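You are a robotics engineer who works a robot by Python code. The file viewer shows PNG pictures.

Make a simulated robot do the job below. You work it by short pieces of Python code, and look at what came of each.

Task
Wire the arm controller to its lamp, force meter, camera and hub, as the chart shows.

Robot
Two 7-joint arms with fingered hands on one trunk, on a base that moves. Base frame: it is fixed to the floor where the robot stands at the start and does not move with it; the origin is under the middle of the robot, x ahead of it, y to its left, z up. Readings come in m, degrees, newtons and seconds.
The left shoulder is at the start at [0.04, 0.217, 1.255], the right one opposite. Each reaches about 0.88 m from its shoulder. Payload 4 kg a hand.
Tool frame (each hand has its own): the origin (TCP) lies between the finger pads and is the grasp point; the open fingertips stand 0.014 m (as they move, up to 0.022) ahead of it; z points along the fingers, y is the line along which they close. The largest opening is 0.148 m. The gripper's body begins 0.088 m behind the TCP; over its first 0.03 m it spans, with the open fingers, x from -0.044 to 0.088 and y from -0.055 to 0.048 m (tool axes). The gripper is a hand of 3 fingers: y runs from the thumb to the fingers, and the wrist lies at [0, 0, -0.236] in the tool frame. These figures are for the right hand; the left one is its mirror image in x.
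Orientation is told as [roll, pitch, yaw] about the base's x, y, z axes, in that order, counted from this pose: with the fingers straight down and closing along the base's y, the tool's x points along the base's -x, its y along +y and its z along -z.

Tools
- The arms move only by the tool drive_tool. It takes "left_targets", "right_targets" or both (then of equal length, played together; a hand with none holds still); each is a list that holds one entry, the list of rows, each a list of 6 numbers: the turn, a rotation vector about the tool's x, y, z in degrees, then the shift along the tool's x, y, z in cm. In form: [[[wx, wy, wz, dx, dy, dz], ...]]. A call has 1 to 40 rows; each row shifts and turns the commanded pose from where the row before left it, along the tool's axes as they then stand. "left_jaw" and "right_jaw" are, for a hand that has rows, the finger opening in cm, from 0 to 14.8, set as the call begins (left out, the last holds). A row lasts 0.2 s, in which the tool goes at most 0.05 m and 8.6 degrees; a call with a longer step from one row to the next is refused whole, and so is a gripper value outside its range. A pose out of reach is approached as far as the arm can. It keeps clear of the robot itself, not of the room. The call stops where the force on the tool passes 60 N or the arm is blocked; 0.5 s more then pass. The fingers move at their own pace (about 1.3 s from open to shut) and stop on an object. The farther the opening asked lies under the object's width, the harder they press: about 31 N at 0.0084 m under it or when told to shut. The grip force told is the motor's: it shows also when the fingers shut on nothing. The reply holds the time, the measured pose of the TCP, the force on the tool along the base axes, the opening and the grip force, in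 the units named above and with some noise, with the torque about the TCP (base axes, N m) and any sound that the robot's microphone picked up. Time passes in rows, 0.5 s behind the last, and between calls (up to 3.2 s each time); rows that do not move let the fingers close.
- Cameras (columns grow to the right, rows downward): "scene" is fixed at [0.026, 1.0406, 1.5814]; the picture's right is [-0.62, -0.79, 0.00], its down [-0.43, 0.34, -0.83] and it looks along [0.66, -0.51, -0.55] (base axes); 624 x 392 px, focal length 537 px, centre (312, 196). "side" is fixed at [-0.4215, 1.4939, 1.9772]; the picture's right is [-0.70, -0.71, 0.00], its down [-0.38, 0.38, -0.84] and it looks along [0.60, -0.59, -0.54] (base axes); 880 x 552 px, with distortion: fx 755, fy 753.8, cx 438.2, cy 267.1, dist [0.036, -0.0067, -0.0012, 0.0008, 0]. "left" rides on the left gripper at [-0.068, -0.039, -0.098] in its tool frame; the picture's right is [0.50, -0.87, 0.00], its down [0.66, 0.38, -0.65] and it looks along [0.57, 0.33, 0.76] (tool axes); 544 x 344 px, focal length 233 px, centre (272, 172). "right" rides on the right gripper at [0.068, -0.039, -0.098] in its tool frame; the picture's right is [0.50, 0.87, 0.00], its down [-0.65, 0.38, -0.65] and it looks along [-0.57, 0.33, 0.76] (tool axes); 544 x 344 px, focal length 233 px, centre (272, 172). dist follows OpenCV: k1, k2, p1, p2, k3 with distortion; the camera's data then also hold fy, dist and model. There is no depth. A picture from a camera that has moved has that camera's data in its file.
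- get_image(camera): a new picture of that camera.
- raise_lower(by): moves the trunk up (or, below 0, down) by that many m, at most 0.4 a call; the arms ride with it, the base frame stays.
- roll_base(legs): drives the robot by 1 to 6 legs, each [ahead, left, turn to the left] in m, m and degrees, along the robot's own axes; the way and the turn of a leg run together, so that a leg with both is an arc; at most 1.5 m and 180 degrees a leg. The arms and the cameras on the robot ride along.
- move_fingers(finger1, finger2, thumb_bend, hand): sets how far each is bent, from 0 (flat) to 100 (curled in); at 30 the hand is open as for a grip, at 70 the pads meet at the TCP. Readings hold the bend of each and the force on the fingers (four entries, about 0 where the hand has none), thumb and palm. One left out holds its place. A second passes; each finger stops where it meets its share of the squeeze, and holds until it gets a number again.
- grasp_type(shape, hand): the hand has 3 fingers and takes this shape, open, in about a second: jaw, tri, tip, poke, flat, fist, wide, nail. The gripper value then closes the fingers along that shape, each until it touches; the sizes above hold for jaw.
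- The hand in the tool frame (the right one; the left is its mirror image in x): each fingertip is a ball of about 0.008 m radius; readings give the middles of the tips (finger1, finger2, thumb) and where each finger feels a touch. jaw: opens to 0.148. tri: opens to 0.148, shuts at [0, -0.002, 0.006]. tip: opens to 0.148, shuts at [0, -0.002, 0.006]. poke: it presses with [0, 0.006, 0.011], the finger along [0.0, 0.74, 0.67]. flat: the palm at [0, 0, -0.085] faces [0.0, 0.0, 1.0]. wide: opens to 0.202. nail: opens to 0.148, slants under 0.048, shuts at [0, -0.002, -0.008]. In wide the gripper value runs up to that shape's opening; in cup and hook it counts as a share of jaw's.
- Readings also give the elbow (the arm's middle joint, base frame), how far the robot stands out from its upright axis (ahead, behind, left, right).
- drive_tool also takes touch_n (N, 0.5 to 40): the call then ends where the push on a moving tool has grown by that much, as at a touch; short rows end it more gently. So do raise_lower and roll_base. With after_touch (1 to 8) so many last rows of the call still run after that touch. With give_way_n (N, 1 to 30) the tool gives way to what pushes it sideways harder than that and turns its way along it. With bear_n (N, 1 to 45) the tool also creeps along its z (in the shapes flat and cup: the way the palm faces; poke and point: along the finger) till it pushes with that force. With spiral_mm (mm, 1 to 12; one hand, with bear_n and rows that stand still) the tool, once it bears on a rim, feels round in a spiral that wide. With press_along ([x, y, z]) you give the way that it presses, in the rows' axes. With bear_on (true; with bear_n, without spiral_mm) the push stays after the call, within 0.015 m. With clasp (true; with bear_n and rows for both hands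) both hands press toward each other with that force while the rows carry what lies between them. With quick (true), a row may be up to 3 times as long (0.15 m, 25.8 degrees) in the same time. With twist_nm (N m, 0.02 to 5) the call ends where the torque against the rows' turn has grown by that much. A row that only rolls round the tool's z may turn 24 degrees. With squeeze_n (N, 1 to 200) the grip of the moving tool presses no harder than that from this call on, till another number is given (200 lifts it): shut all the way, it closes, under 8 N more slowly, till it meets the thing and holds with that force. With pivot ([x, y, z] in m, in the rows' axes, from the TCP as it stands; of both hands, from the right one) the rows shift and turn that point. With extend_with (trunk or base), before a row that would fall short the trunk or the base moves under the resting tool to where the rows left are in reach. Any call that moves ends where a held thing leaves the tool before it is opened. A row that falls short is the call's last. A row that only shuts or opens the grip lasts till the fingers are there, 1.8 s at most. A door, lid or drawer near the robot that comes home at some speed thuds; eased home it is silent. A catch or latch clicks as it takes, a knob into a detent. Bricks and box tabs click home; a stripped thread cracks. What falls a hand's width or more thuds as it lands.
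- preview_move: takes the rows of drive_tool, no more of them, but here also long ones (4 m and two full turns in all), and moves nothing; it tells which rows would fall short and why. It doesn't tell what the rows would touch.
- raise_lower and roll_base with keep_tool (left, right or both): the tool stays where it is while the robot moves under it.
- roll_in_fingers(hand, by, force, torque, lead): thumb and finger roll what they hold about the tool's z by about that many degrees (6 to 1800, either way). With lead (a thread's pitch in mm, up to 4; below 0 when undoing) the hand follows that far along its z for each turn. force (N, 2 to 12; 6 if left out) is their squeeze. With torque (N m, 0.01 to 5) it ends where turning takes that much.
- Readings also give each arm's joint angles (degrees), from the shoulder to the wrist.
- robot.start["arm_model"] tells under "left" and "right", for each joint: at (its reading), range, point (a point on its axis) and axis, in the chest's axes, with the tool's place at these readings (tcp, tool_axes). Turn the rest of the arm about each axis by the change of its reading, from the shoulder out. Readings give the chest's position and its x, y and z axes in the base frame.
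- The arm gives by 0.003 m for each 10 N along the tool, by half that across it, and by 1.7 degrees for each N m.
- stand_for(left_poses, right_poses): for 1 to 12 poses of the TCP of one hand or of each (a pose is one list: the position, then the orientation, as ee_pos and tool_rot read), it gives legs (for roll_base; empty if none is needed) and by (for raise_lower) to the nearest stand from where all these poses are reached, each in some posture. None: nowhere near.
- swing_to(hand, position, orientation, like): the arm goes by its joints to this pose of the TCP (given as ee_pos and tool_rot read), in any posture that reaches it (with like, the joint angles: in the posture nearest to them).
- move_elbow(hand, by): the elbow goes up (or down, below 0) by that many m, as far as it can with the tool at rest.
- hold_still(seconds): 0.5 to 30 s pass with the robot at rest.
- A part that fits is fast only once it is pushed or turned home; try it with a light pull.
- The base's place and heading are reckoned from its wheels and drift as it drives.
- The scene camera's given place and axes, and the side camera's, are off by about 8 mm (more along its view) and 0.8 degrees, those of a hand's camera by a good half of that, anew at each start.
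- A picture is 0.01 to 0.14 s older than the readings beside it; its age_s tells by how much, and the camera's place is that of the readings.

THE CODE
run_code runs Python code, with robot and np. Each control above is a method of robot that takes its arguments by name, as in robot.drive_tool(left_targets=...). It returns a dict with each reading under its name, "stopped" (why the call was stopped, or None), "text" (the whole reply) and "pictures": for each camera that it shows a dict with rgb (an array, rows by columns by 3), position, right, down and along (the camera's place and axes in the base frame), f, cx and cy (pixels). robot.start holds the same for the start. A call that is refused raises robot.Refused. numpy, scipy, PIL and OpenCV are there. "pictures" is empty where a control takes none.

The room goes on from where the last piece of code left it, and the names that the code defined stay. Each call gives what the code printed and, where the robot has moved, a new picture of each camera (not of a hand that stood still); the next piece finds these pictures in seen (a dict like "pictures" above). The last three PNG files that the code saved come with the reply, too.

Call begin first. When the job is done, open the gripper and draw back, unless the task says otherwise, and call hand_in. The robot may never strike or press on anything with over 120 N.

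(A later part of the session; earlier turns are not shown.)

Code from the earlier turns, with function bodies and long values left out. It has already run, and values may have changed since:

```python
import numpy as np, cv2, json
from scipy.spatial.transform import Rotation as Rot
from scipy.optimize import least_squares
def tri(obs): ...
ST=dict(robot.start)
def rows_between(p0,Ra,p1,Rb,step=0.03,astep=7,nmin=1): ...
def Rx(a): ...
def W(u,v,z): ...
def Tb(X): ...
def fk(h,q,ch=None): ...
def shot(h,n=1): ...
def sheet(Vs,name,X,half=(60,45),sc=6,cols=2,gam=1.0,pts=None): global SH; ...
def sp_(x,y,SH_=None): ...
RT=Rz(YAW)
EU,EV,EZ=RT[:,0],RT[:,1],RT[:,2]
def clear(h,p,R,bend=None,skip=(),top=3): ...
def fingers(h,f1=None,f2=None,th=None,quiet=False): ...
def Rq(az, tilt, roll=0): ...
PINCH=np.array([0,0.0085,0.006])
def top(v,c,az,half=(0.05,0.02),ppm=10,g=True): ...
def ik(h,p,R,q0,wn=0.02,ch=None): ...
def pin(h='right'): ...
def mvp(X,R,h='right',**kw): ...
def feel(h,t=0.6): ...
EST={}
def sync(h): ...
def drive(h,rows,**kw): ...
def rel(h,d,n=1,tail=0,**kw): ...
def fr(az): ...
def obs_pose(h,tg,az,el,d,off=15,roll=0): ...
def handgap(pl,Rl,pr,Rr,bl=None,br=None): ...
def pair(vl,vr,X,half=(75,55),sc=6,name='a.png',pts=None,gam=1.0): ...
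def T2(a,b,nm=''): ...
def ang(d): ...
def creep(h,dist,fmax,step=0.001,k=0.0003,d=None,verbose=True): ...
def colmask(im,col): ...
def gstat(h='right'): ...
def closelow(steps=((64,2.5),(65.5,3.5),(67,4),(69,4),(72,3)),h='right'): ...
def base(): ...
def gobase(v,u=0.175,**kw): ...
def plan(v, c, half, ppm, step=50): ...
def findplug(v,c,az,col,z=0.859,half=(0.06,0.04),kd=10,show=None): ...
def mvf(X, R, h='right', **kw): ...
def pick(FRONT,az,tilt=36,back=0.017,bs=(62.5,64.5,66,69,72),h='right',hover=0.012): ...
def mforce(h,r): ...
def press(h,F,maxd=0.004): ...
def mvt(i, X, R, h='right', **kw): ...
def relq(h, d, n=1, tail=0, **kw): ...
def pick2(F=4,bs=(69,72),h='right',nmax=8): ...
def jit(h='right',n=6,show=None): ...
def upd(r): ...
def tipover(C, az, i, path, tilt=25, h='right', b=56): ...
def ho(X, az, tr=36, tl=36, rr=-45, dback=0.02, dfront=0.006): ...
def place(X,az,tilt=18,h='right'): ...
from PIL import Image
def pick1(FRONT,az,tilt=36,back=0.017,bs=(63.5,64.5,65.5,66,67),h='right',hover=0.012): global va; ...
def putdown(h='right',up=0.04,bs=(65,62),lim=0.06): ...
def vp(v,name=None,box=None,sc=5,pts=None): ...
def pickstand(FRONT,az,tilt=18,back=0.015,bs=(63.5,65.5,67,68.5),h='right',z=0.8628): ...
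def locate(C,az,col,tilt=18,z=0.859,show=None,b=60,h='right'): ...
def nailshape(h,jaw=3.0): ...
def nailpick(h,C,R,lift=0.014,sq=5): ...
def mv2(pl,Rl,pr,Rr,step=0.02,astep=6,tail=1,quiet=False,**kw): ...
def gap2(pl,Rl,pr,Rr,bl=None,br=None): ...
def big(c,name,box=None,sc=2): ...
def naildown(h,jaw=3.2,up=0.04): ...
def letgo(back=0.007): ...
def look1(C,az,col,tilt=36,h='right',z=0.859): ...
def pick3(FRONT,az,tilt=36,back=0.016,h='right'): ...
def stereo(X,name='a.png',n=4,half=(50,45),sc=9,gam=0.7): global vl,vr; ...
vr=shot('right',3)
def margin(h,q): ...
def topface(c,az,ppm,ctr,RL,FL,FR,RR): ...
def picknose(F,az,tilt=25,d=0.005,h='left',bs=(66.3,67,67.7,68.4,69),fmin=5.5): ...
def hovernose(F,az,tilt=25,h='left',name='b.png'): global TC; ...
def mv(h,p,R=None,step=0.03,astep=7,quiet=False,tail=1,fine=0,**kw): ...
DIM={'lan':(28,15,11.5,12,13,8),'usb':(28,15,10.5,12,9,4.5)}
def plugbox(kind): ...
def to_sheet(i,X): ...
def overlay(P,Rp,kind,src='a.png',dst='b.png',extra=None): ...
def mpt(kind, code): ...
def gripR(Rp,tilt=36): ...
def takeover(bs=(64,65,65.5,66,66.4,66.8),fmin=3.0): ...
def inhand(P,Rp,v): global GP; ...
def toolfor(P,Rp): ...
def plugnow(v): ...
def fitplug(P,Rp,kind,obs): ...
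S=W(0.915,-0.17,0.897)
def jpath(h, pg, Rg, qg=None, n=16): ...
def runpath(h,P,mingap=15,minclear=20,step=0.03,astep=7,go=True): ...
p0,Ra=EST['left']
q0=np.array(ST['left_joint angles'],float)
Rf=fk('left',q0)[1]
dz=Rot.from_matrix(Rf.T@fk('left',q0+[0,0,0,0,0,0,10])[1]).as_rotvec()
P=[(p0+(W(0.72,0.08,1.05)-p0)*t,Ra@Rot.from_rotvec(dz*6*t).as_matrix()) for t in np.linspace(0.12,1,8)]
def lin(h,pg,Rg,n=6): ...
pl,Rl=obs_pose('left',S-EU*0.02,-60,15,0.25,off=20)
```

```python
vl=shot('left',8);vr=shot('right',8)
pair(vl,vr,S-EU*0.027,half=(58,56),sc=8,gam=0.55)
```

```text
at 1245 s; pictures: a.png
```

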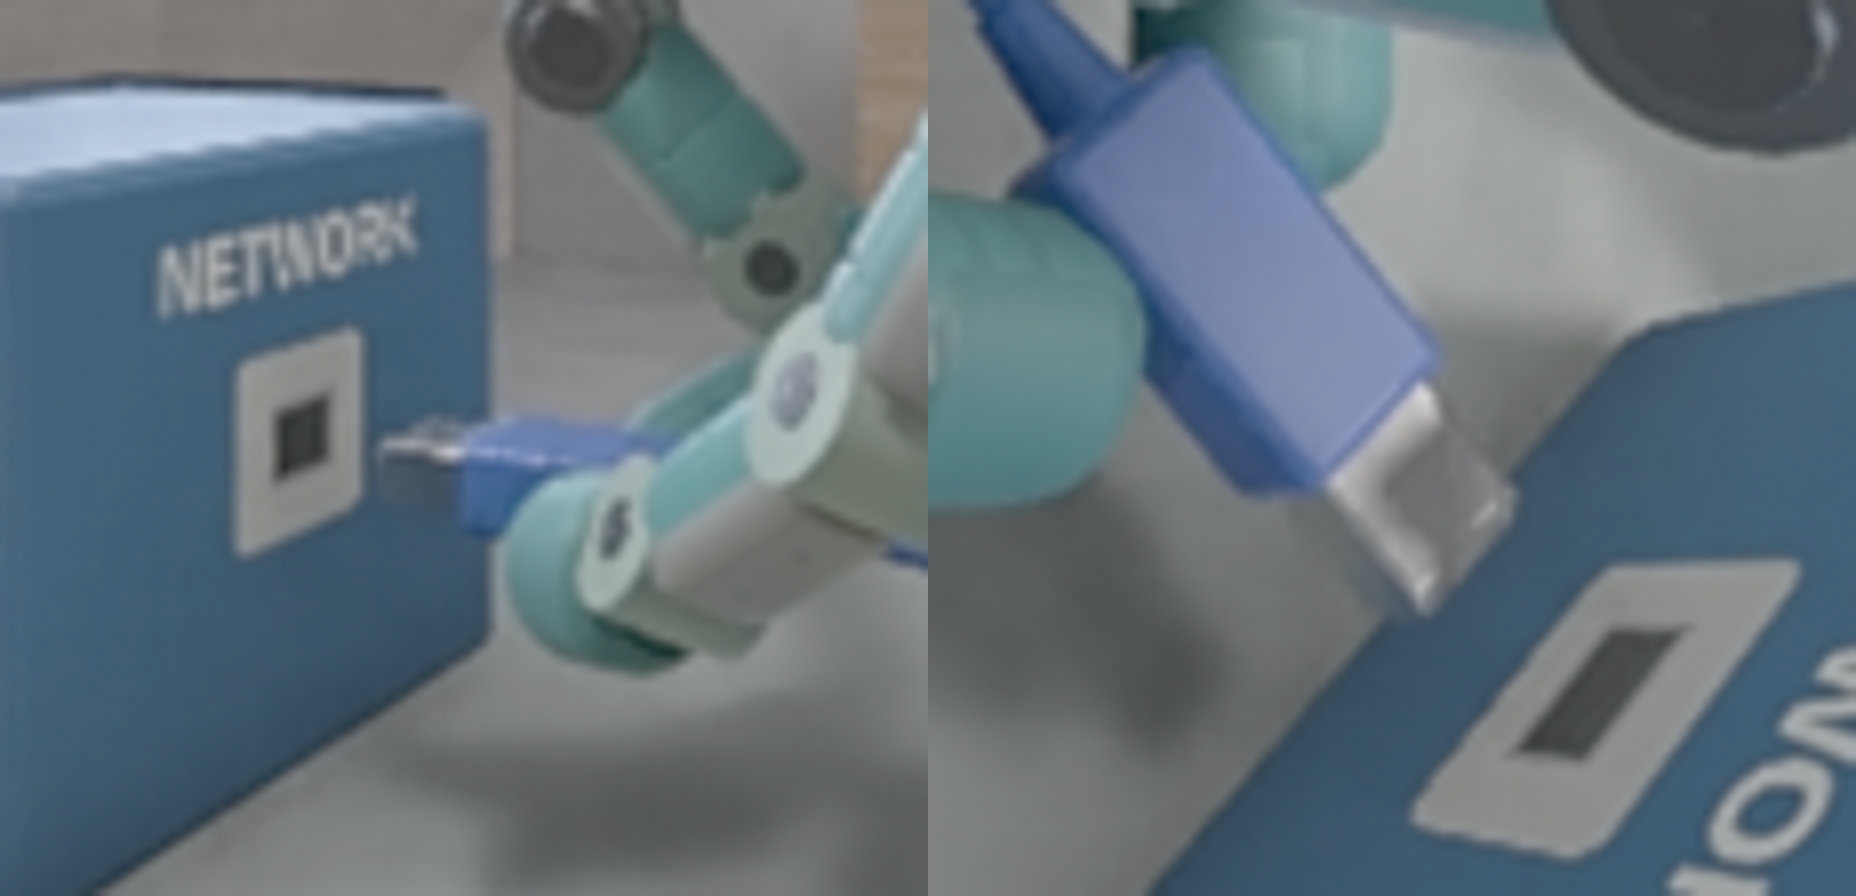

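```python
def fitsock(slot,plate=None):
    # slot: [(left,right)] for TL,TR,BR,BL
    Q=np.array([tri([sp_(*a),sp_(*b)])[0] for a,b in slot]);E=np.array([tri([sp_(*a),sp_(*b)])[1] for a,b in slot]);H=Q.mean(0)
    print('slot',Tb(H),'w %.1f h %.1f'%(np.linalg.norm(Q[0]+Q[3]-Q[1]-Q[2])*500,np.linalg.norm(Q[0]+Q[1]-Q[2]-Q[3])*500),'epi',E.mean(0).round(2))
    if plate:
        Q=np.array([tri([sp_(*a),sp_(*b)])[0] for a,b in plate]);print('plate',Tb(Q.mean(0)),'edge',ang(Q[0]+Q[3]-Q[1]-Q[2]),'up',Tb(Q[0]+Q[1]-Q[2]-Q[3]).round(4)/2)
        H=(H+Q.mean(0))/2
    return H
def fitplug2(P,Rp,kind,obs,H=None):
    w=2*SH[1][0]*SH[2]
    # left camera may be off only across the epipolar plane
    n=np.cross(SH[0][0]['position']-P,SH[0][1]['position']-P);n/=np.linalg.norm(n)
    def f(x):
        R=Rp@Rot.from_rotvec(x[3:6]).as_matrix()
        return np.concatenate([(to_sheet(int(q[0]//w),(P+x[:3]+n*x[6]*(0.8 if q[0]<w else -0.2)+R@(mpt(kind,c)*x[7]))[None])[0]-q)/SH[2] for c,q in obs]+[x[3:6]*2,[x[6]*100,(x[7]-1)*20]])
    x0=np.zeros(8);x0[7]=1;r=least_squares(f,x0,x_scale=[0.001]*3+[0.02]*3+[0.001,0.02]);x=r.x
    P,Rp=P+x[:3],Rp@Rot.from_rotvec(x[3:6]).as_matrix()
    print('epi mm %.1f scale %.3f'%(x[6]*1000,x[7]),'res px',r.fun[:-5].round(1))
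    print('plug roll,pitch,yaw',np.degrees(Rot.from_matrix(RT.T@Rp).as_rotvec()).round(1),end=' ')
    if H is not None: print('tip-slot mm',(Tb(P+Rp[:,0]*0.012-H)*1000).round(1))
    return P,Rp
H=fitsock([((274,410),(1693,622)),((331,390),(1587,760)),((331,459),(1510,755)),((274,481),(1607,628))],[((236,364),(1808,557)),((362,322),(1592,864)),((362,505),(1405,825)),((236,562),(1610,565))])
a=T2((463,448),(1443,358),'f++');b=T2((515,415),(1318,487),'f-+');c=T2((385,447),(1520,490),'t++');d=T2((438,420),(1422,610),'t-+');print(np.linalg.norm(a-b),np.linalg.norm(c-d))
DIM['lan']=(28,15,11.5,12,12,8)
PP,RP=fitplug2(*plugnow(vr),'lan',[('f++',(463,448)),('f+-',(463,532)),('f-+',(515,415)),('t++',(385,447)),('t-+',(438,420)),
 ('r-+',(1052,172)),('r++',(1197,42)),('r--',(1010,188)),('f--',(1243,492)),('f-+',(1318,487)),('f++',(1443,358)),('t-+',(1422,610)),('t++',(1520,490))],H)
overlay(PP,RP,'lan');inhand(PP,RP,vr)
```

```text
slot [ 0.9122 -0.1691  0.8961] w 13.1 h 9.3 epi [-0.05 -0.04 -0.04 -0.01]
plate [ 0.9126 -0.1692  0.8959] edge [89.5 -0.8] up [-0.0004 -0.0003  0.0243]
f++ [ 0.8852 -0.1637  0.8994] [0.56 0.28 0.34 0.12]
f-+ [ 0.8848 -0.1776  0.9002] [-0.09 -0.04 -0.05 -0.02]
t++ [ 0.8968 -0.1646  0.8977] [0.24 0.14 0.15 0.05]
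t-+ [ 0.8966 -0.1769  0.8985] [0.4  0.22 0.22 0.07]
0.013966572084948201 0.01233847125062337
epi mm -0.4 scale 1.022 res px [-0.5 -0.8 -0.6  0.4  0.4  0.4  0.7 -0.6  0.2  0.5  0.3 -0.5  1.1 -0.2 -1.1  1.3  0.2  0.9 -0.3  0.8  0.9 -0.7 -0.8 -1.2 -0.4 -0.4]
plug roll,pitch,yaw [ 1.1  0.1 -1.1] tip-slot mm [-15.   -1.6  -1.6]
plug in nominal grip frame: pinch at mm [-18.4  -0.9  -1.8] turn deg [ 9.5  0.4 -7.8]
at 1245 s; pictures: b.png
```

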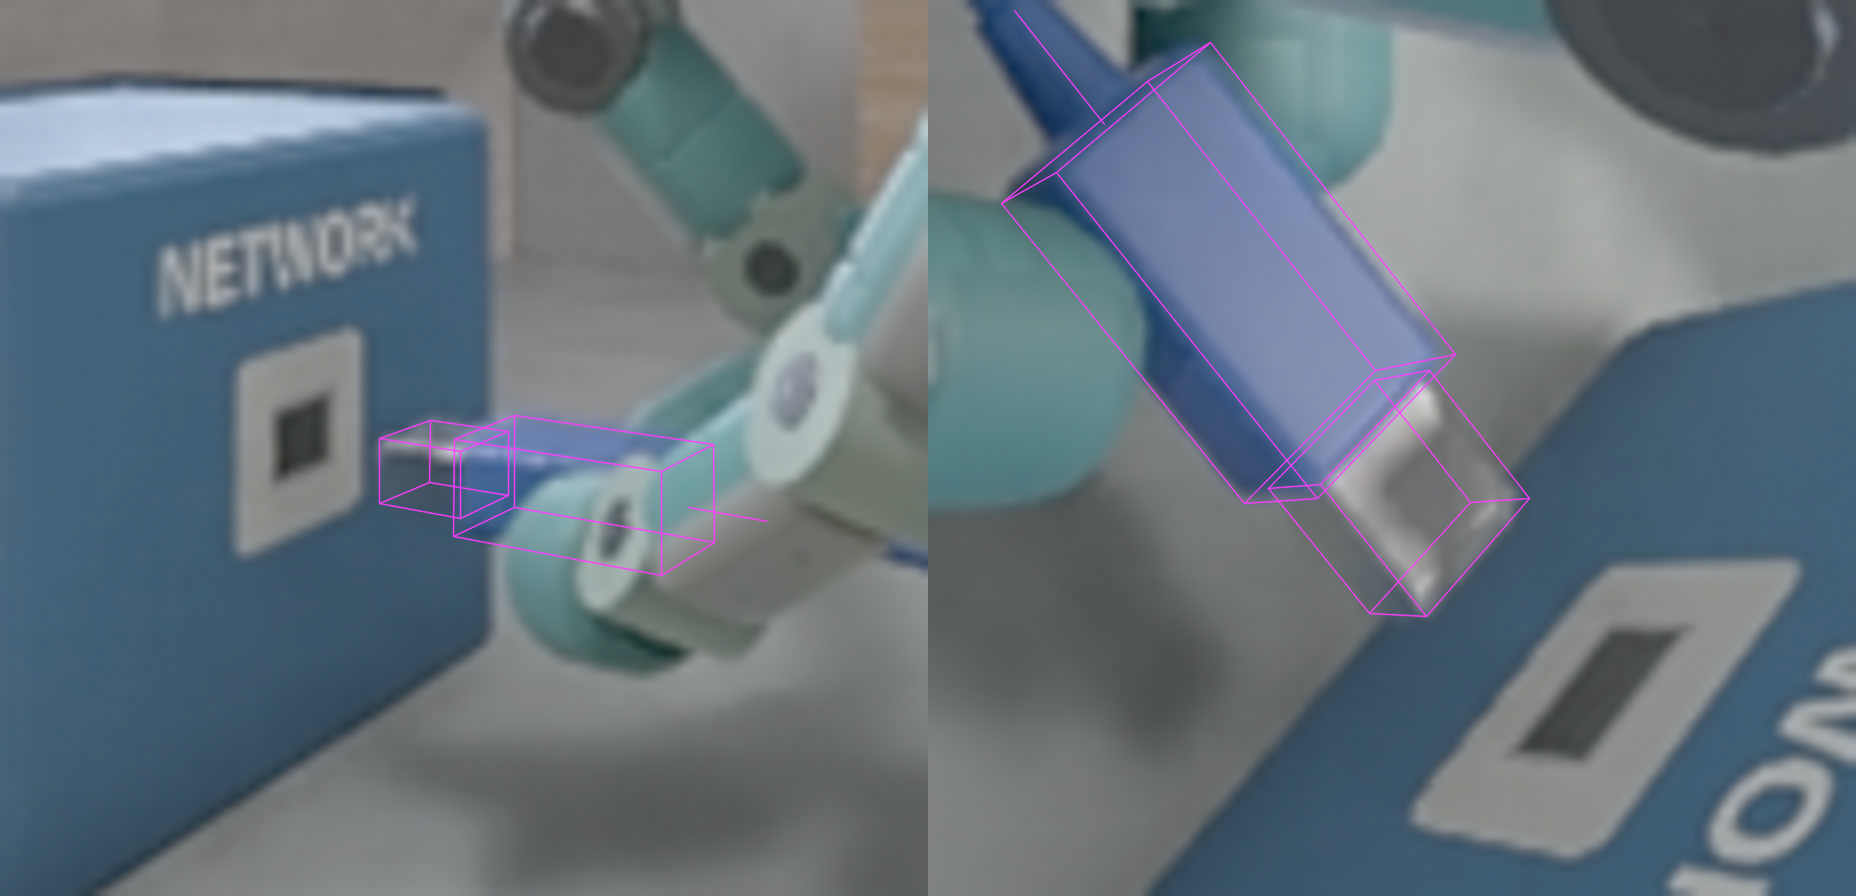

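```python
def shiftplug(PP,RP,Pg,Rg):
    p,R=EST['right'];Q=Rg@RP.T;return Pg+Q@(p-PP),Q@R
p,R=shiftplug(PP,RP,H-EU*0.015,RT@Rx(1.5))
mv('right',p,R,step=0.003,astep=1,tail=2);gstat()
vl=shot('left',8);vr=shot('right',8)
pair(vl,vr,H-EU*0.02,half=(58,56),sc=8,gam=0.55)
```

```text
right t 1246.0 uvz [ 0.8832 -0.1688  0.9054] F [ 0.  -1.1  0. ] err mm [ 1.1 -1.1  0.3] deg [-0.1  0.  -0.3] stop None
  ff [4.0, 3.9] tips [[13.5, 12.7, 6.4], [-13.7, 8.1, 6.6]] contact dz mm [1.2 0.1]
at 1246 s; pictures: scene, right, side, a.png
```

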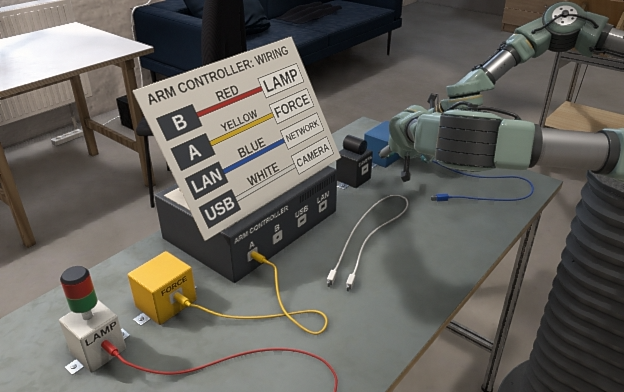

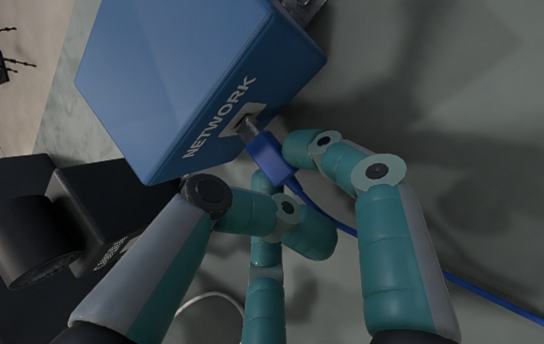

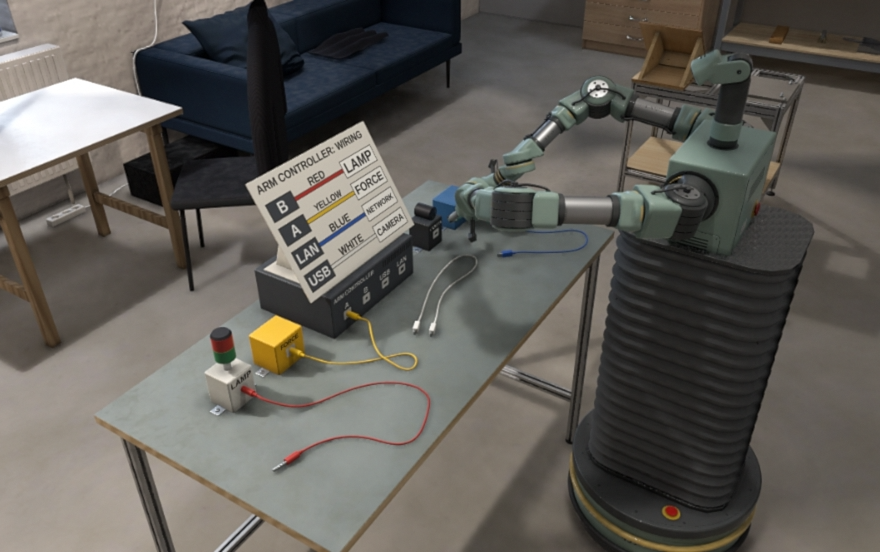

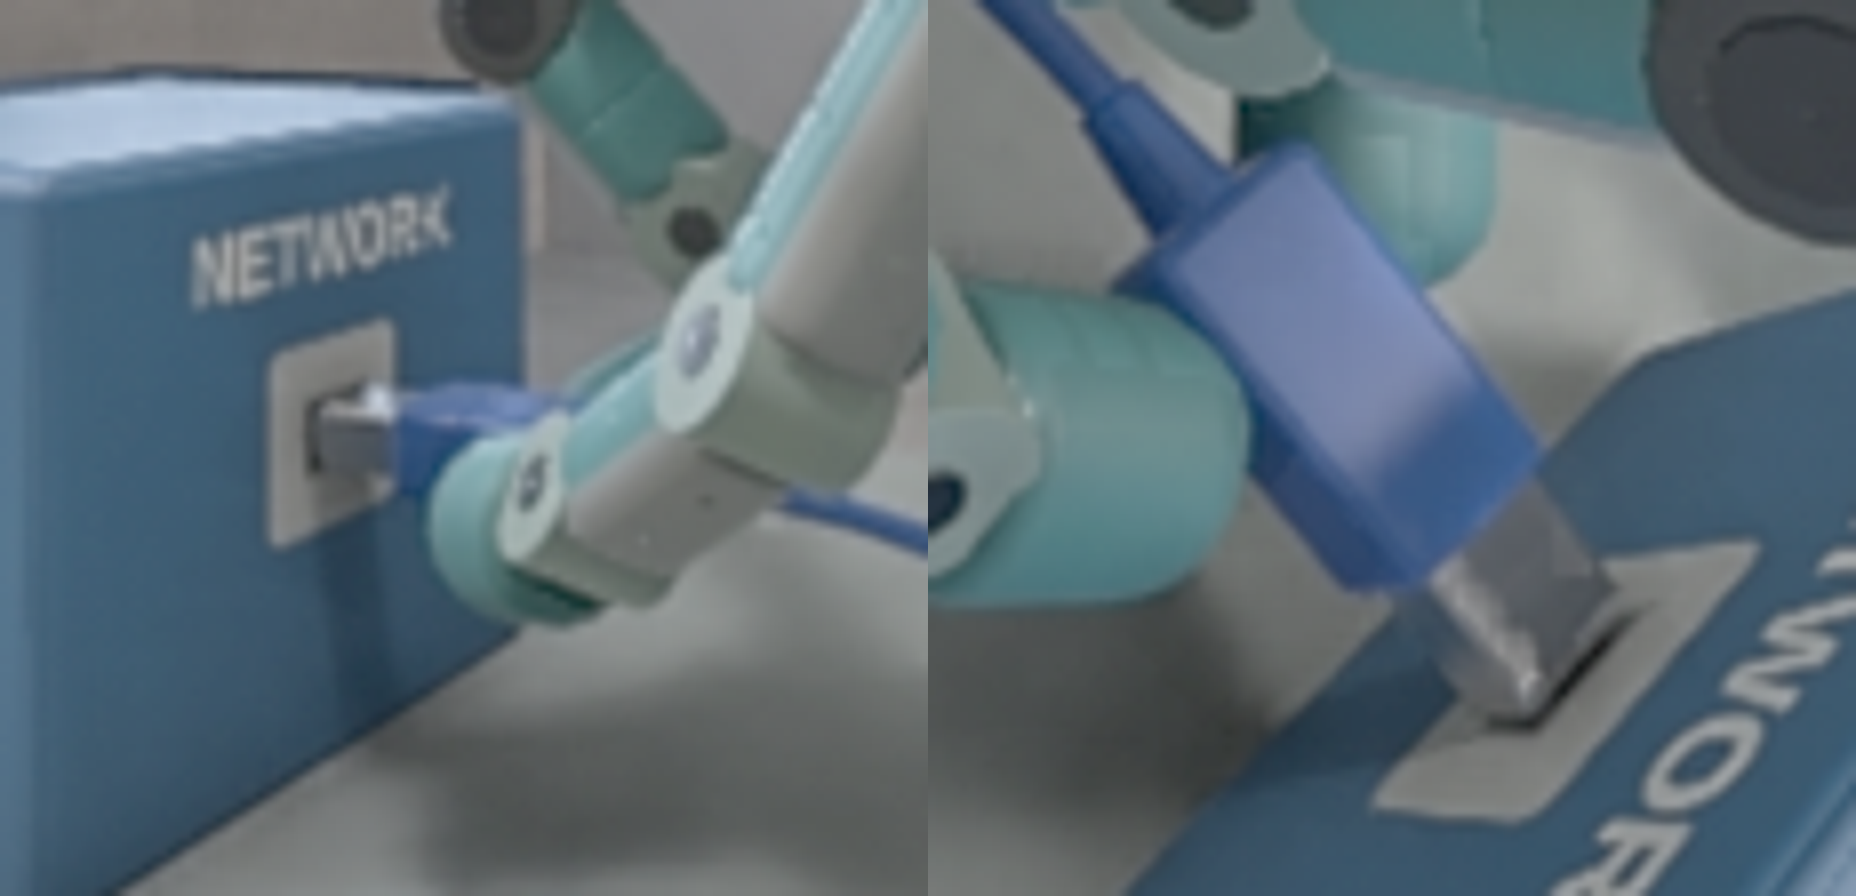

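```python
a=T2((270,354),(1765,538));b=T2((395,313),(1535,822));H=(a+b)/2-[0,0,0.01215]
PP,RP=fitplug2(*plugnow(vr),'lan',[('f++',(395,420)),('f+-',(395,497)),('f-+',(448,382)),('t++',(320,412)),
 ('r-+',(1155,268)),('r++',(1302,138)),('r--',(1112,287)),('f--',(1343,588)),('f-+',(1422,583)),('f++',(1545,455)),('t-+',(1527,708)),('t++',(1620,585))],H)
e=Tb(PP+RP[:,0]*0.012-H)
rel('right',W(0,-e[1],-e[2]),1,tail=2)
P0=pin()[0]
log=creep('right',0.012,3.0,k=0.0002)
print(Tb(pin()[0]-P0),end='');gstat()
stereo(H-EU*0.015,half=(58,56),sc=8,gam=0.55)
```

```text
[ 0.9133 -0.1562  0.9077] [-0.28 -0.2  -0.18 -0.04]
 [ 0.9131 -0.184   0.9084] [0.14 0.08 0.07 0.02]
epi mm -0.2 scale 1.036 res px [-0.5 -1.3 -0.6  0.6  0.6  0.6  0.6 -0.   0.5 -0.4  0.9 -0.1 -1.1  1.1  0.4  1.  -0.3  0.8  0.9 -0.7 -1.1 -1.4 -0.3 -0.2]
plug roll,pitch,yaw [ 0.8  0.5 -0.1] tip-slot mm [-1.7  0.8 -0.2]
1.0 [ 0.1 -0.1 -0.2] [4.0, 3.9] [-0.1 10.4  6.5]  
2.0 [-0.5  0.1 -0.5] [3.9, 4.0] [-0.3 10.8  6.2]  
3.0 [-0.5  0.3 -0.1] [4.0, 4.0] [-0.3 10.8  6.2]  
4.0 [-1.4  0.3  0.1] [3.9, 4.1] [-0.3 10.8  6.2]  
5.0 [-2.2  0.3 -0.3] [3.9, 4.3] [-0.3 10.8  6.2]  
6.0 [-2.2  0.4 -0.2] [4.0, 4.4] [-0.4 10.8  6. ]  
7.0 [-3.2  0.9 -0.3] [4.0, 4.4] [-0.1 11.4  6.4]  
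[0.0055 0.0021 0.0009]  ff [4.0, 4.4] tips [[13.2, 12.6, 5.8], [-13.4, 10.1, 6.9]] contact dz mm [-0.5  0.2]
at 1254 s; pictures: scene, right, side, a.png
```

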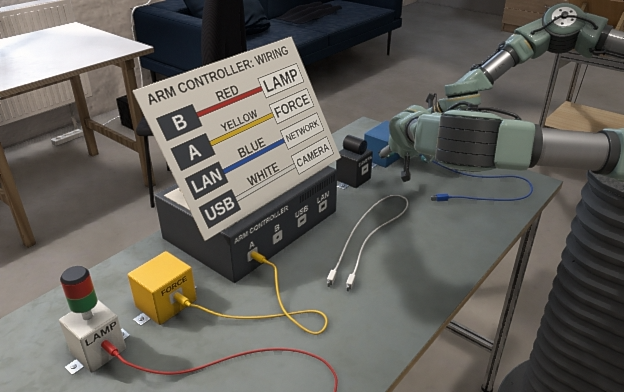

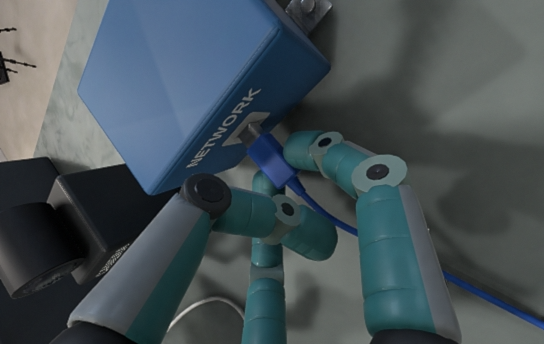

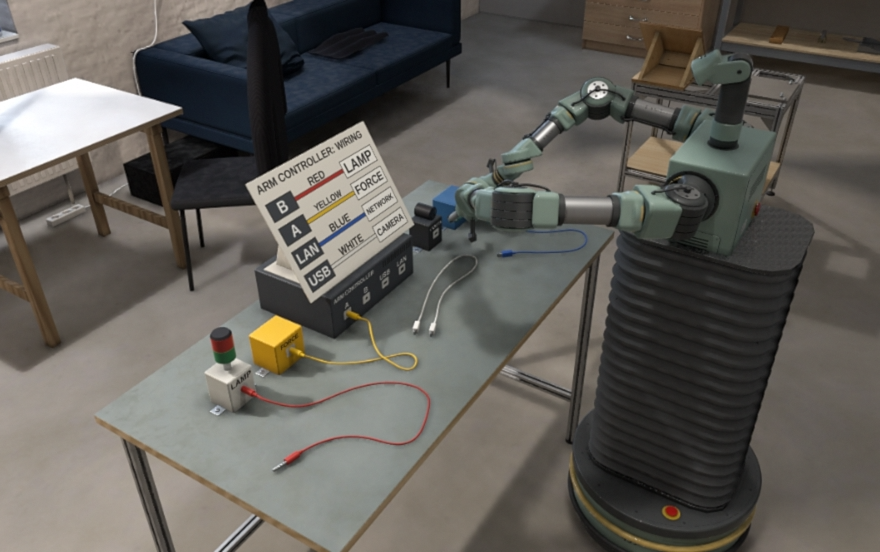

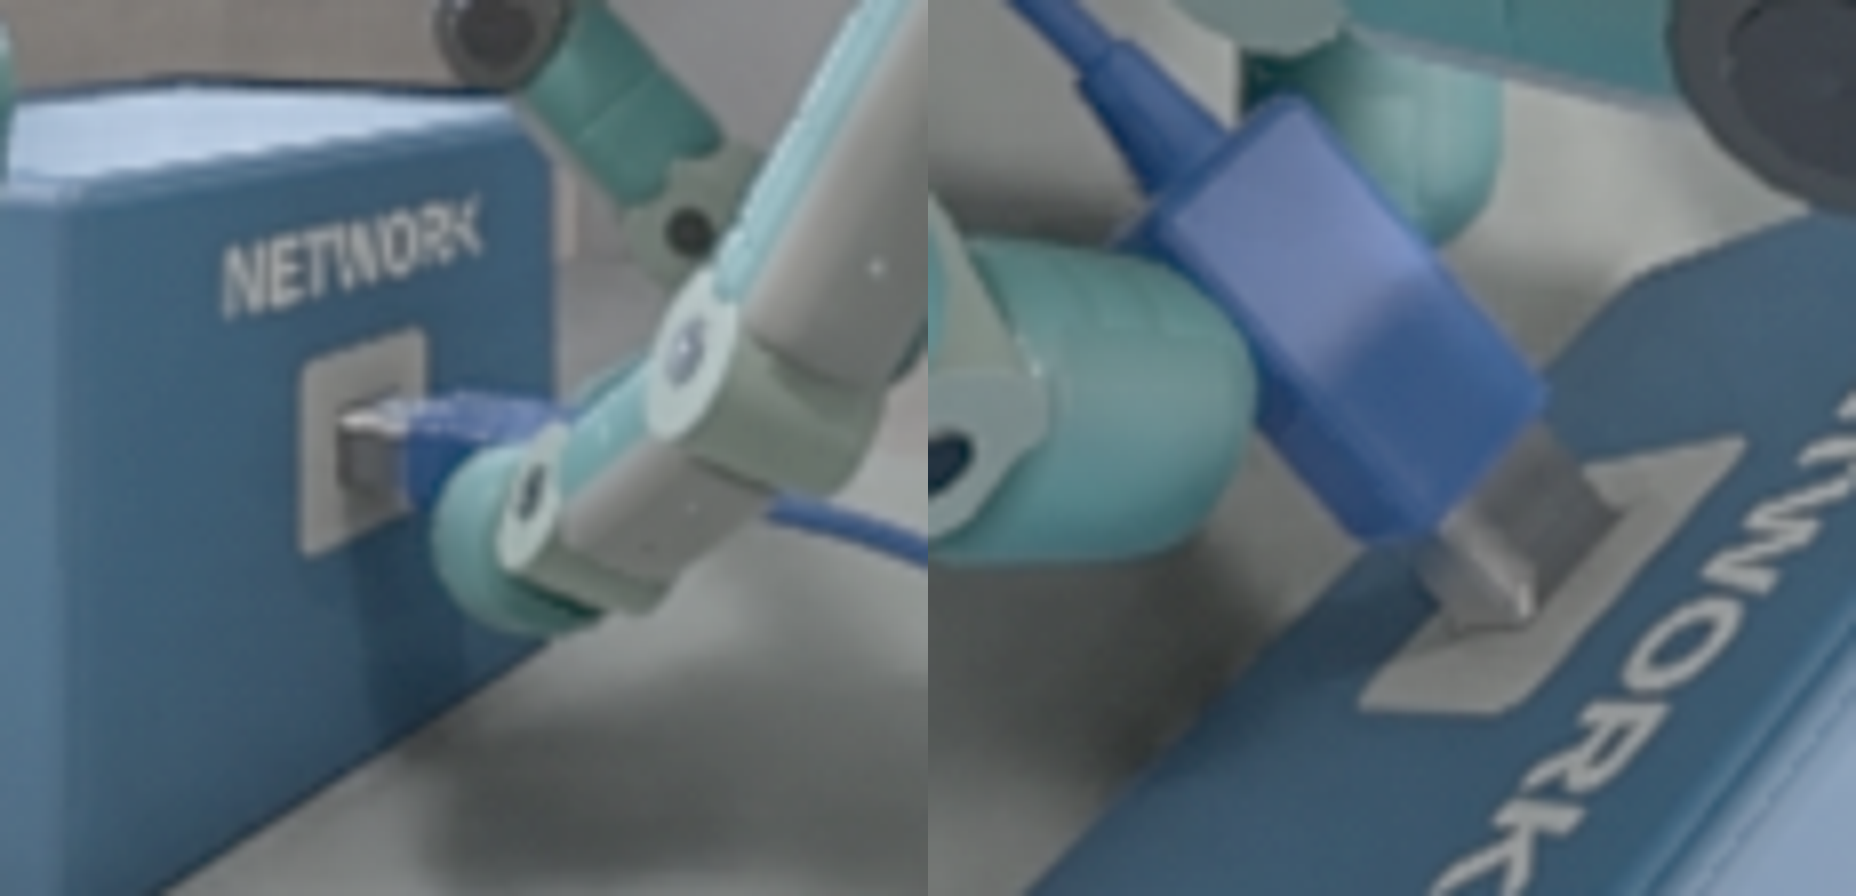

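```python
for b in(67.2,68): fingers('right',b,b,quiet=True);print(b,feel('right',0.5).round(1),end='');gstat()
stereo(H-EU*0.015,half=(58,56),sc=8,gam=0.55,name='b.png',n=2)
P0=pin()[0]
log=creep('right',0.008,6.0,k=0.0002)
print(Tb(pin()[0]-P0),end='');gstat()
stereo(H-EU*0.015,half=(58,56),sc=8,gam=0.55)
```

```text
67.2 [-0.1 -0.  -0.3]  ff [1.3, 1.4] tips [[11.3, 14.8, 5.1], [-16.0, 10.6, 9.1]] contact dz mm [-3.3 -0.4]
68 [-0.2 -0.3 -0.2]  ff [0.1, 0.1] tips [[10.4, 6.1, 6.0], [-10.0, 5.9, 6.1]] 
1.0 [0.2 0.2 0. ] [0.0, 0.1] [0.2 6.  6. ]  
[ 0.0006 -0.0003 -0.0005]  ff [0.0, 0.1] tips [[10.4, 6.1, 6.0], [-10.0, 5.9, 6.1]]
at 1260 s; pictures: scene, right, side, b.png, a.png
```

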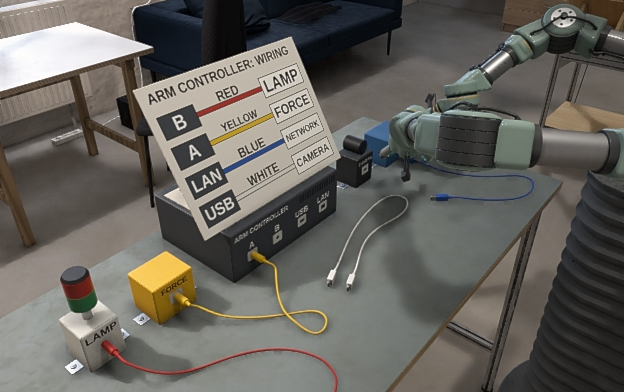

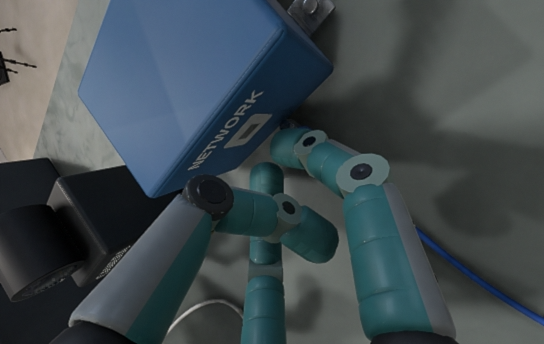

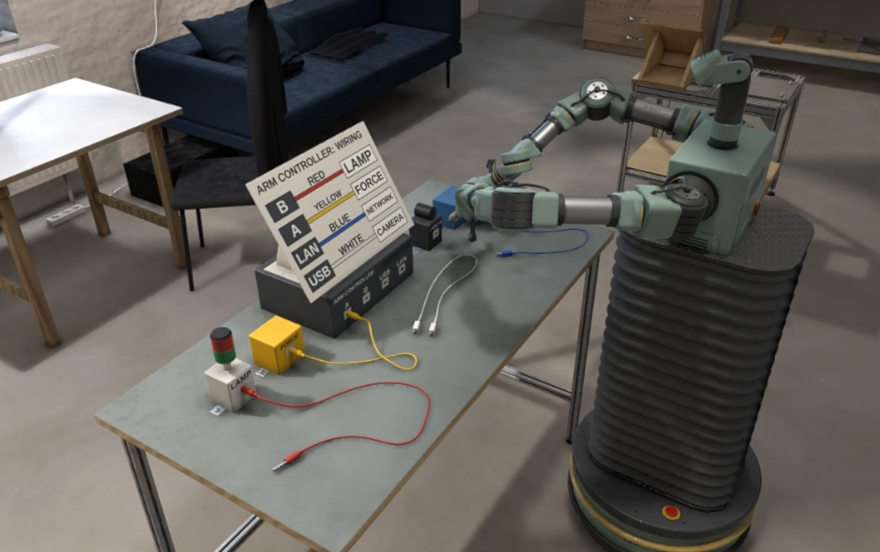

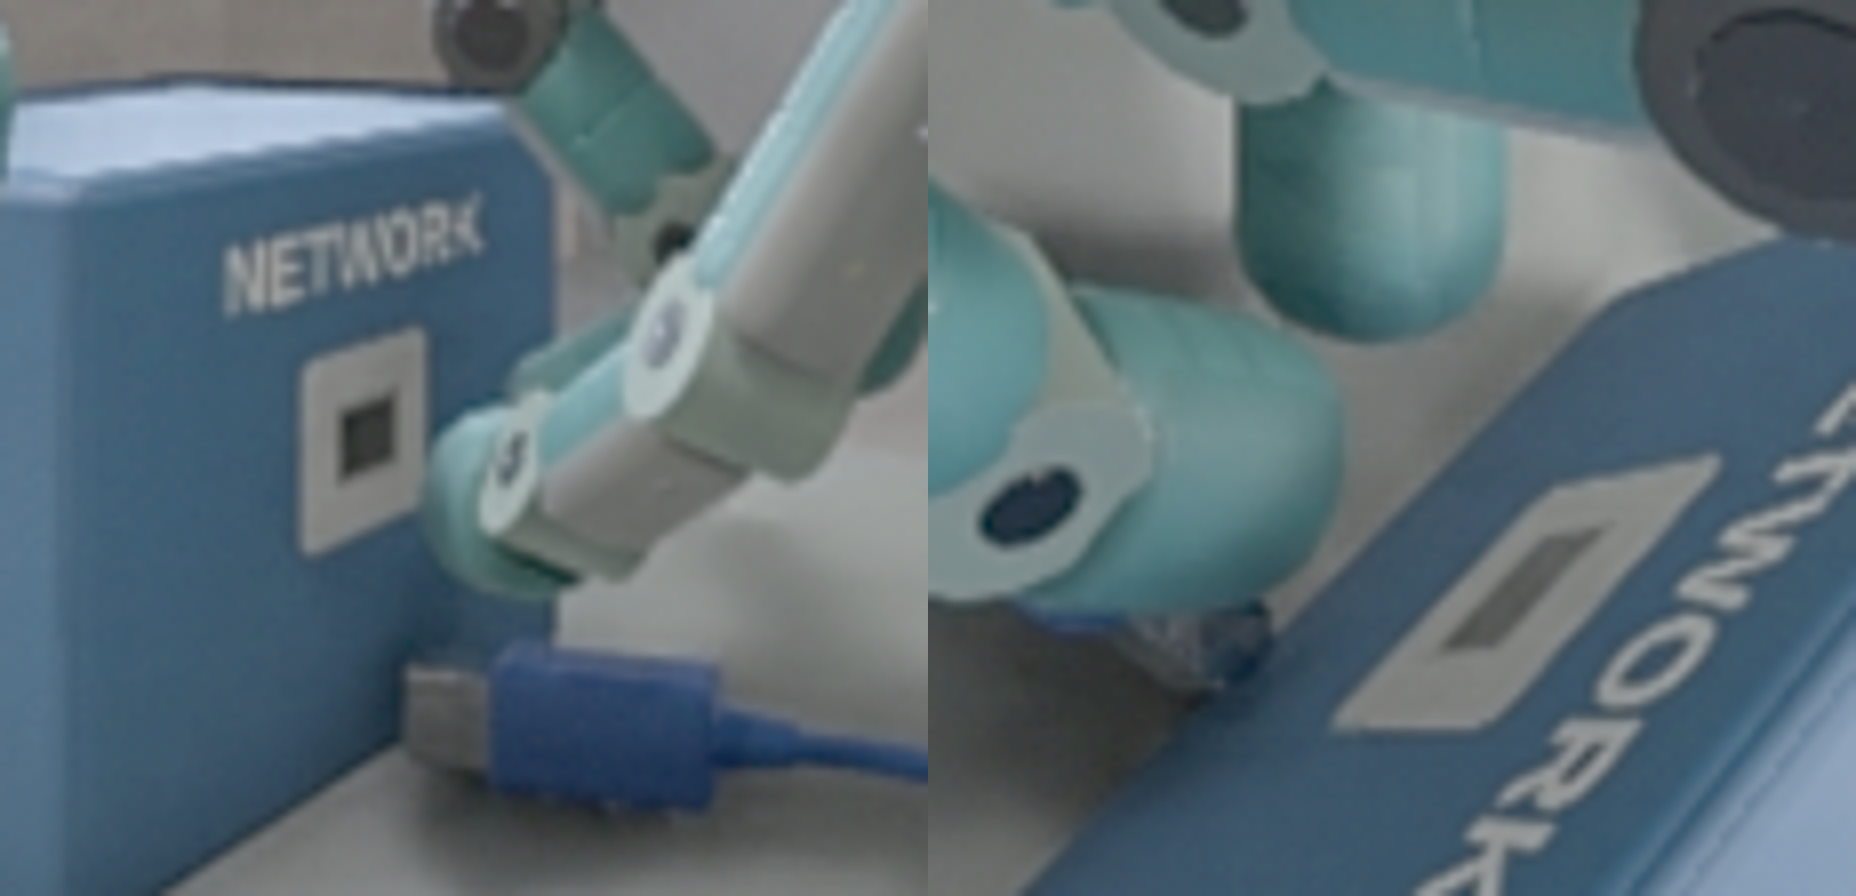

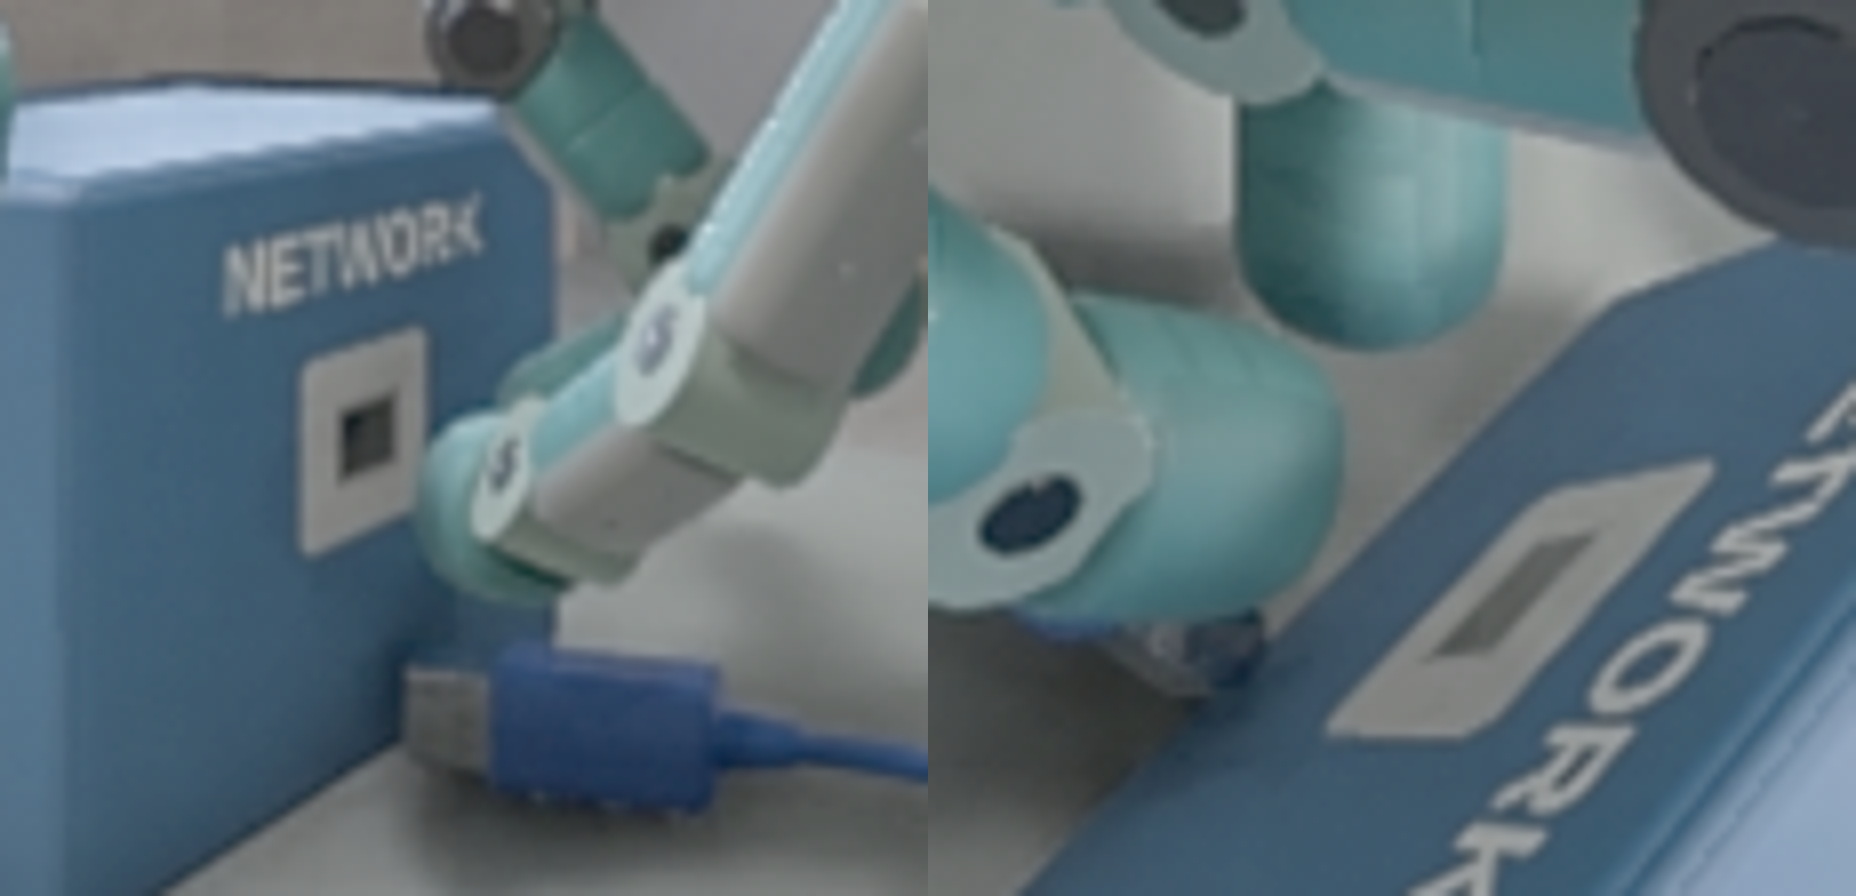

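```python
fingers('right',60,60,quiet=True)
mvf(W(0.855,-0.185,0.892),Rq(3,36),step=0.01,tail=2)
vr=shot('right',3);vl=shot('left',3)
TC=(W(0.893,-0.178,0.8655),0,14,(700,420))
Image.fromarray(top(vr,TC[0],0,(0.05,0.03),14)).save('b.png')
```

```text
right t 1263.1 uvz [ 0.8599 -0.1867  0.9022] F [-0.  -1.  -0.5] err mm [ 1.5 -1.9  0.4] deg [-0.   0.   0.2] stop None
at 1263 s; pictures: scene, right, side, b.png
```

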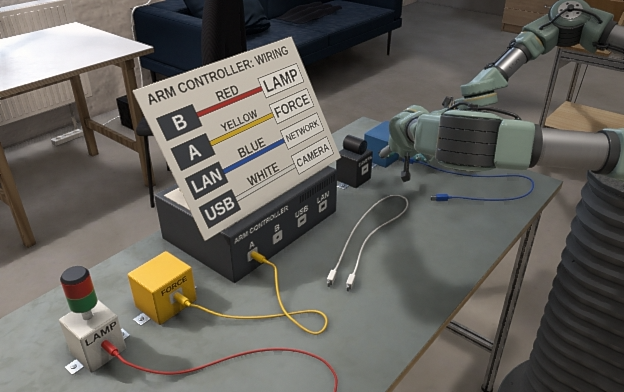

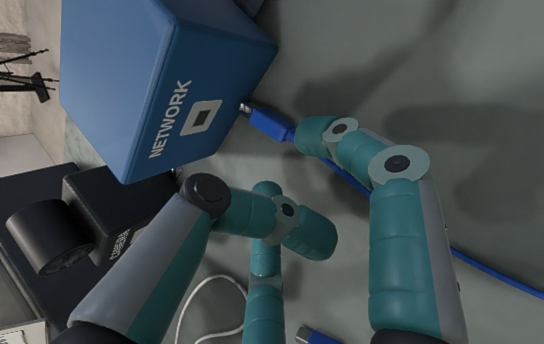

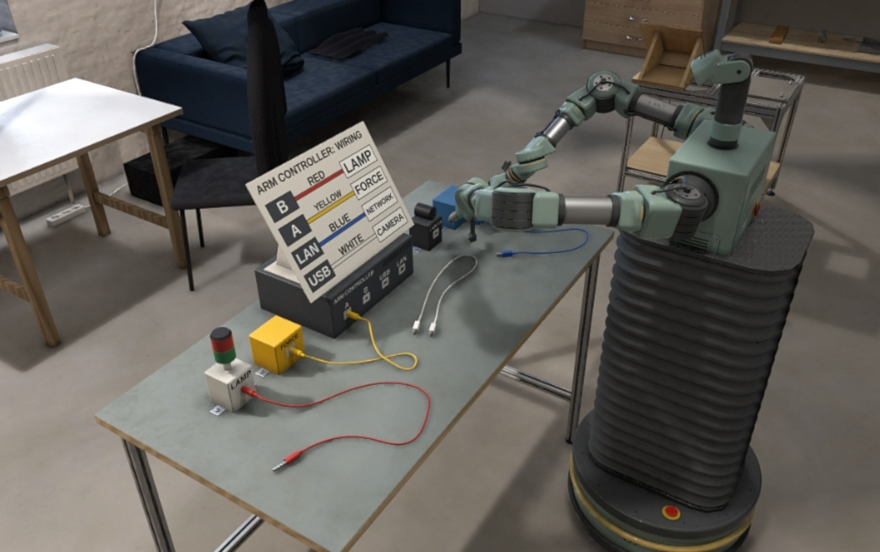

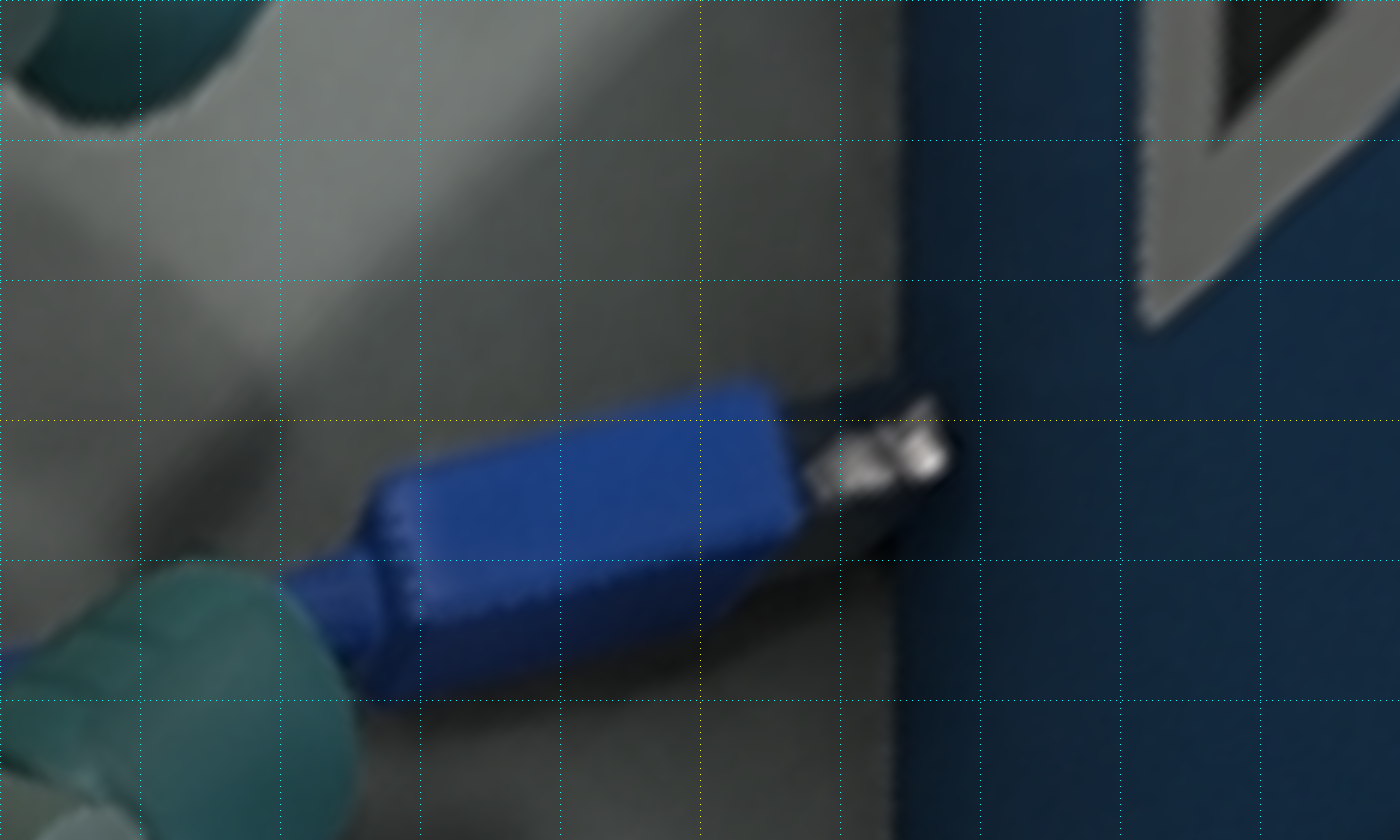

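```python
def pickbox(F,az,h,tilt,d,bs=(66.3,67,67.4),fmin=2.5,pre=65.5):
    R=Rq(az-180 if h=='left' else az,tilt);G=F-fr(az)[:,0]*d;G[2]=0.8615
    c=clear(h,G-R@PINCH,R,skip=('table',),top=1)[0];print(c)
    if c[1]<10: return False
    fingers(h,63.5,63.5,quiet=True)
    mvf(G+[0,0,0.024],R,h,quiet=True);mvf(G+[0,0,0.012],R,h,step=0.006,quiet=True);mvf(G+[0,0,0.003],R,h,step=0.002,quiet=True,touch_n=2.2,tail=2)
    va=shot(h,2);print(Tb(pin(h)[0]),end='');gstat(h)
    if max(ST[h+'_finger forces'][:2])>0.4 or np.linalg.norm(pin(h)[0]-G-[0,0,0.003])>0.004: vp(va,'pick.png');return False
    fingers(h,pre,pre,quiet=True)
    for i in range(4):
        r=rel(h,[0,0,-0.0008],1,tail=3);f=mforce(h,r)
        if f[2]>0.6 or max(ST[h+'_finger forces'][:2])>0.7: print('touch',i);break
    for i in range(3):
        if max(ST[h+'_finger forces'][:2])<0.25: break
        r=rel(h,[0,0,0.0007],1,tail=3)
    print(Tb(pin(h)[0]),end='');gstat(h)
    for b in bs:
        fingers(h,b,b,quiet=True);print(b,end='');gstat(h)
        if min(ST[h+'_finger forces'][:2])>fmin: break
    relq(h,[0,0,0.014],6,tail=1);print('lifted',end='');gstat(h)
    Image.fromarray(np.hstack([vp(va),vp(shot(h,2))])).save('pick.png')
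    return min(ST[h+'_finger forces'][:2])>1.5
def setbox(h,X,R,z=0.8612):
    mvp(np.array([X[0],X[1],0.878]),R,h,step=0.01,astep=3,quiet=True)
    mvp(np.array([X[0],X[1],z+0.003]),R,h,step=0.003,quiet=True,tail=2)
    for i in range(6):
        r=rel(h,[0,0,-0.0008],1,tail=3);f=mforce(h,r)
        if f[2]>0.6: break
    print('set',i,f.round(1),Tb(pin(h)[0]),end='');gstat(h)
    relq(h,[0,0,0.0006],1)
    fingers(h,61,61,quiet=True);relq(h,[0,0,0.035],6,tail=1)
F,az=topface(*TC,(372,478),(768,372),(805,528),(408,630))
runpath('left',lin('left',W(0.73,0.05,1.03),EST['left'][1]))
ok=pickbox(F,az,'right',36,0.018);print(ok)
if ok:
    relq('right',W(-0.025,0,0.008),4)
    setbox('right',W(0.775,-0.15,0),Rq(55,30))
```

```text
front [ 0.8992 -0.1801  0.8655] az 14.7 len 29.3 wid 11.5
gap 69 clear ('cam/th', 50.3) 6 rows; every row is in reach
at [0.7283 0.0503 1.0294] err [-1.7  0.3 -0.6] [115.7, 68.4, -123.8, 113.2, -62.6, 32.6, 73.0]
('net/th', 21.5)
[ 0.882  -0.1843  0.8642]  ff [0.1, 0.0] tips [[18.0, 9.4, 6.1], [-17.7, 10.5, 5.7]] 
[ 0.8812 -0.1844  0.8606]  ff [0.0, 0.1] tips [[14.6, 9.1, 5.2], [-14.9, 8.3, 6.1]] 
66.3  ff [0.2, 0.1] tips [[14.7, 8.5, 6.4], [-13.6, 7.2, 6.2]] 
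67  ff [3.4, 3.5] tips [[11.5, 5.8, 5.9], [-11.4, 6.2, 6.6]] contact dz mm [-0.7  0.6]
lifted  ff [3.8, 4.2] tips [[13.6, 6.2, 6.4], [-10.3, 7.3, 6.3]] contact dz mm [0.5 0.8]
True
set 5 [0.  0.  0.4] [ 0.7757 -0.1498  0.8591]  ff [4.0, 3.8] tips [[12.7, 4.8, 7.0], [-10.6, 5.7, 6.0]] contact dz mm [-0.2 -0.6]
at 1294 s; pictures: scene, right, left, side, pick.png
```

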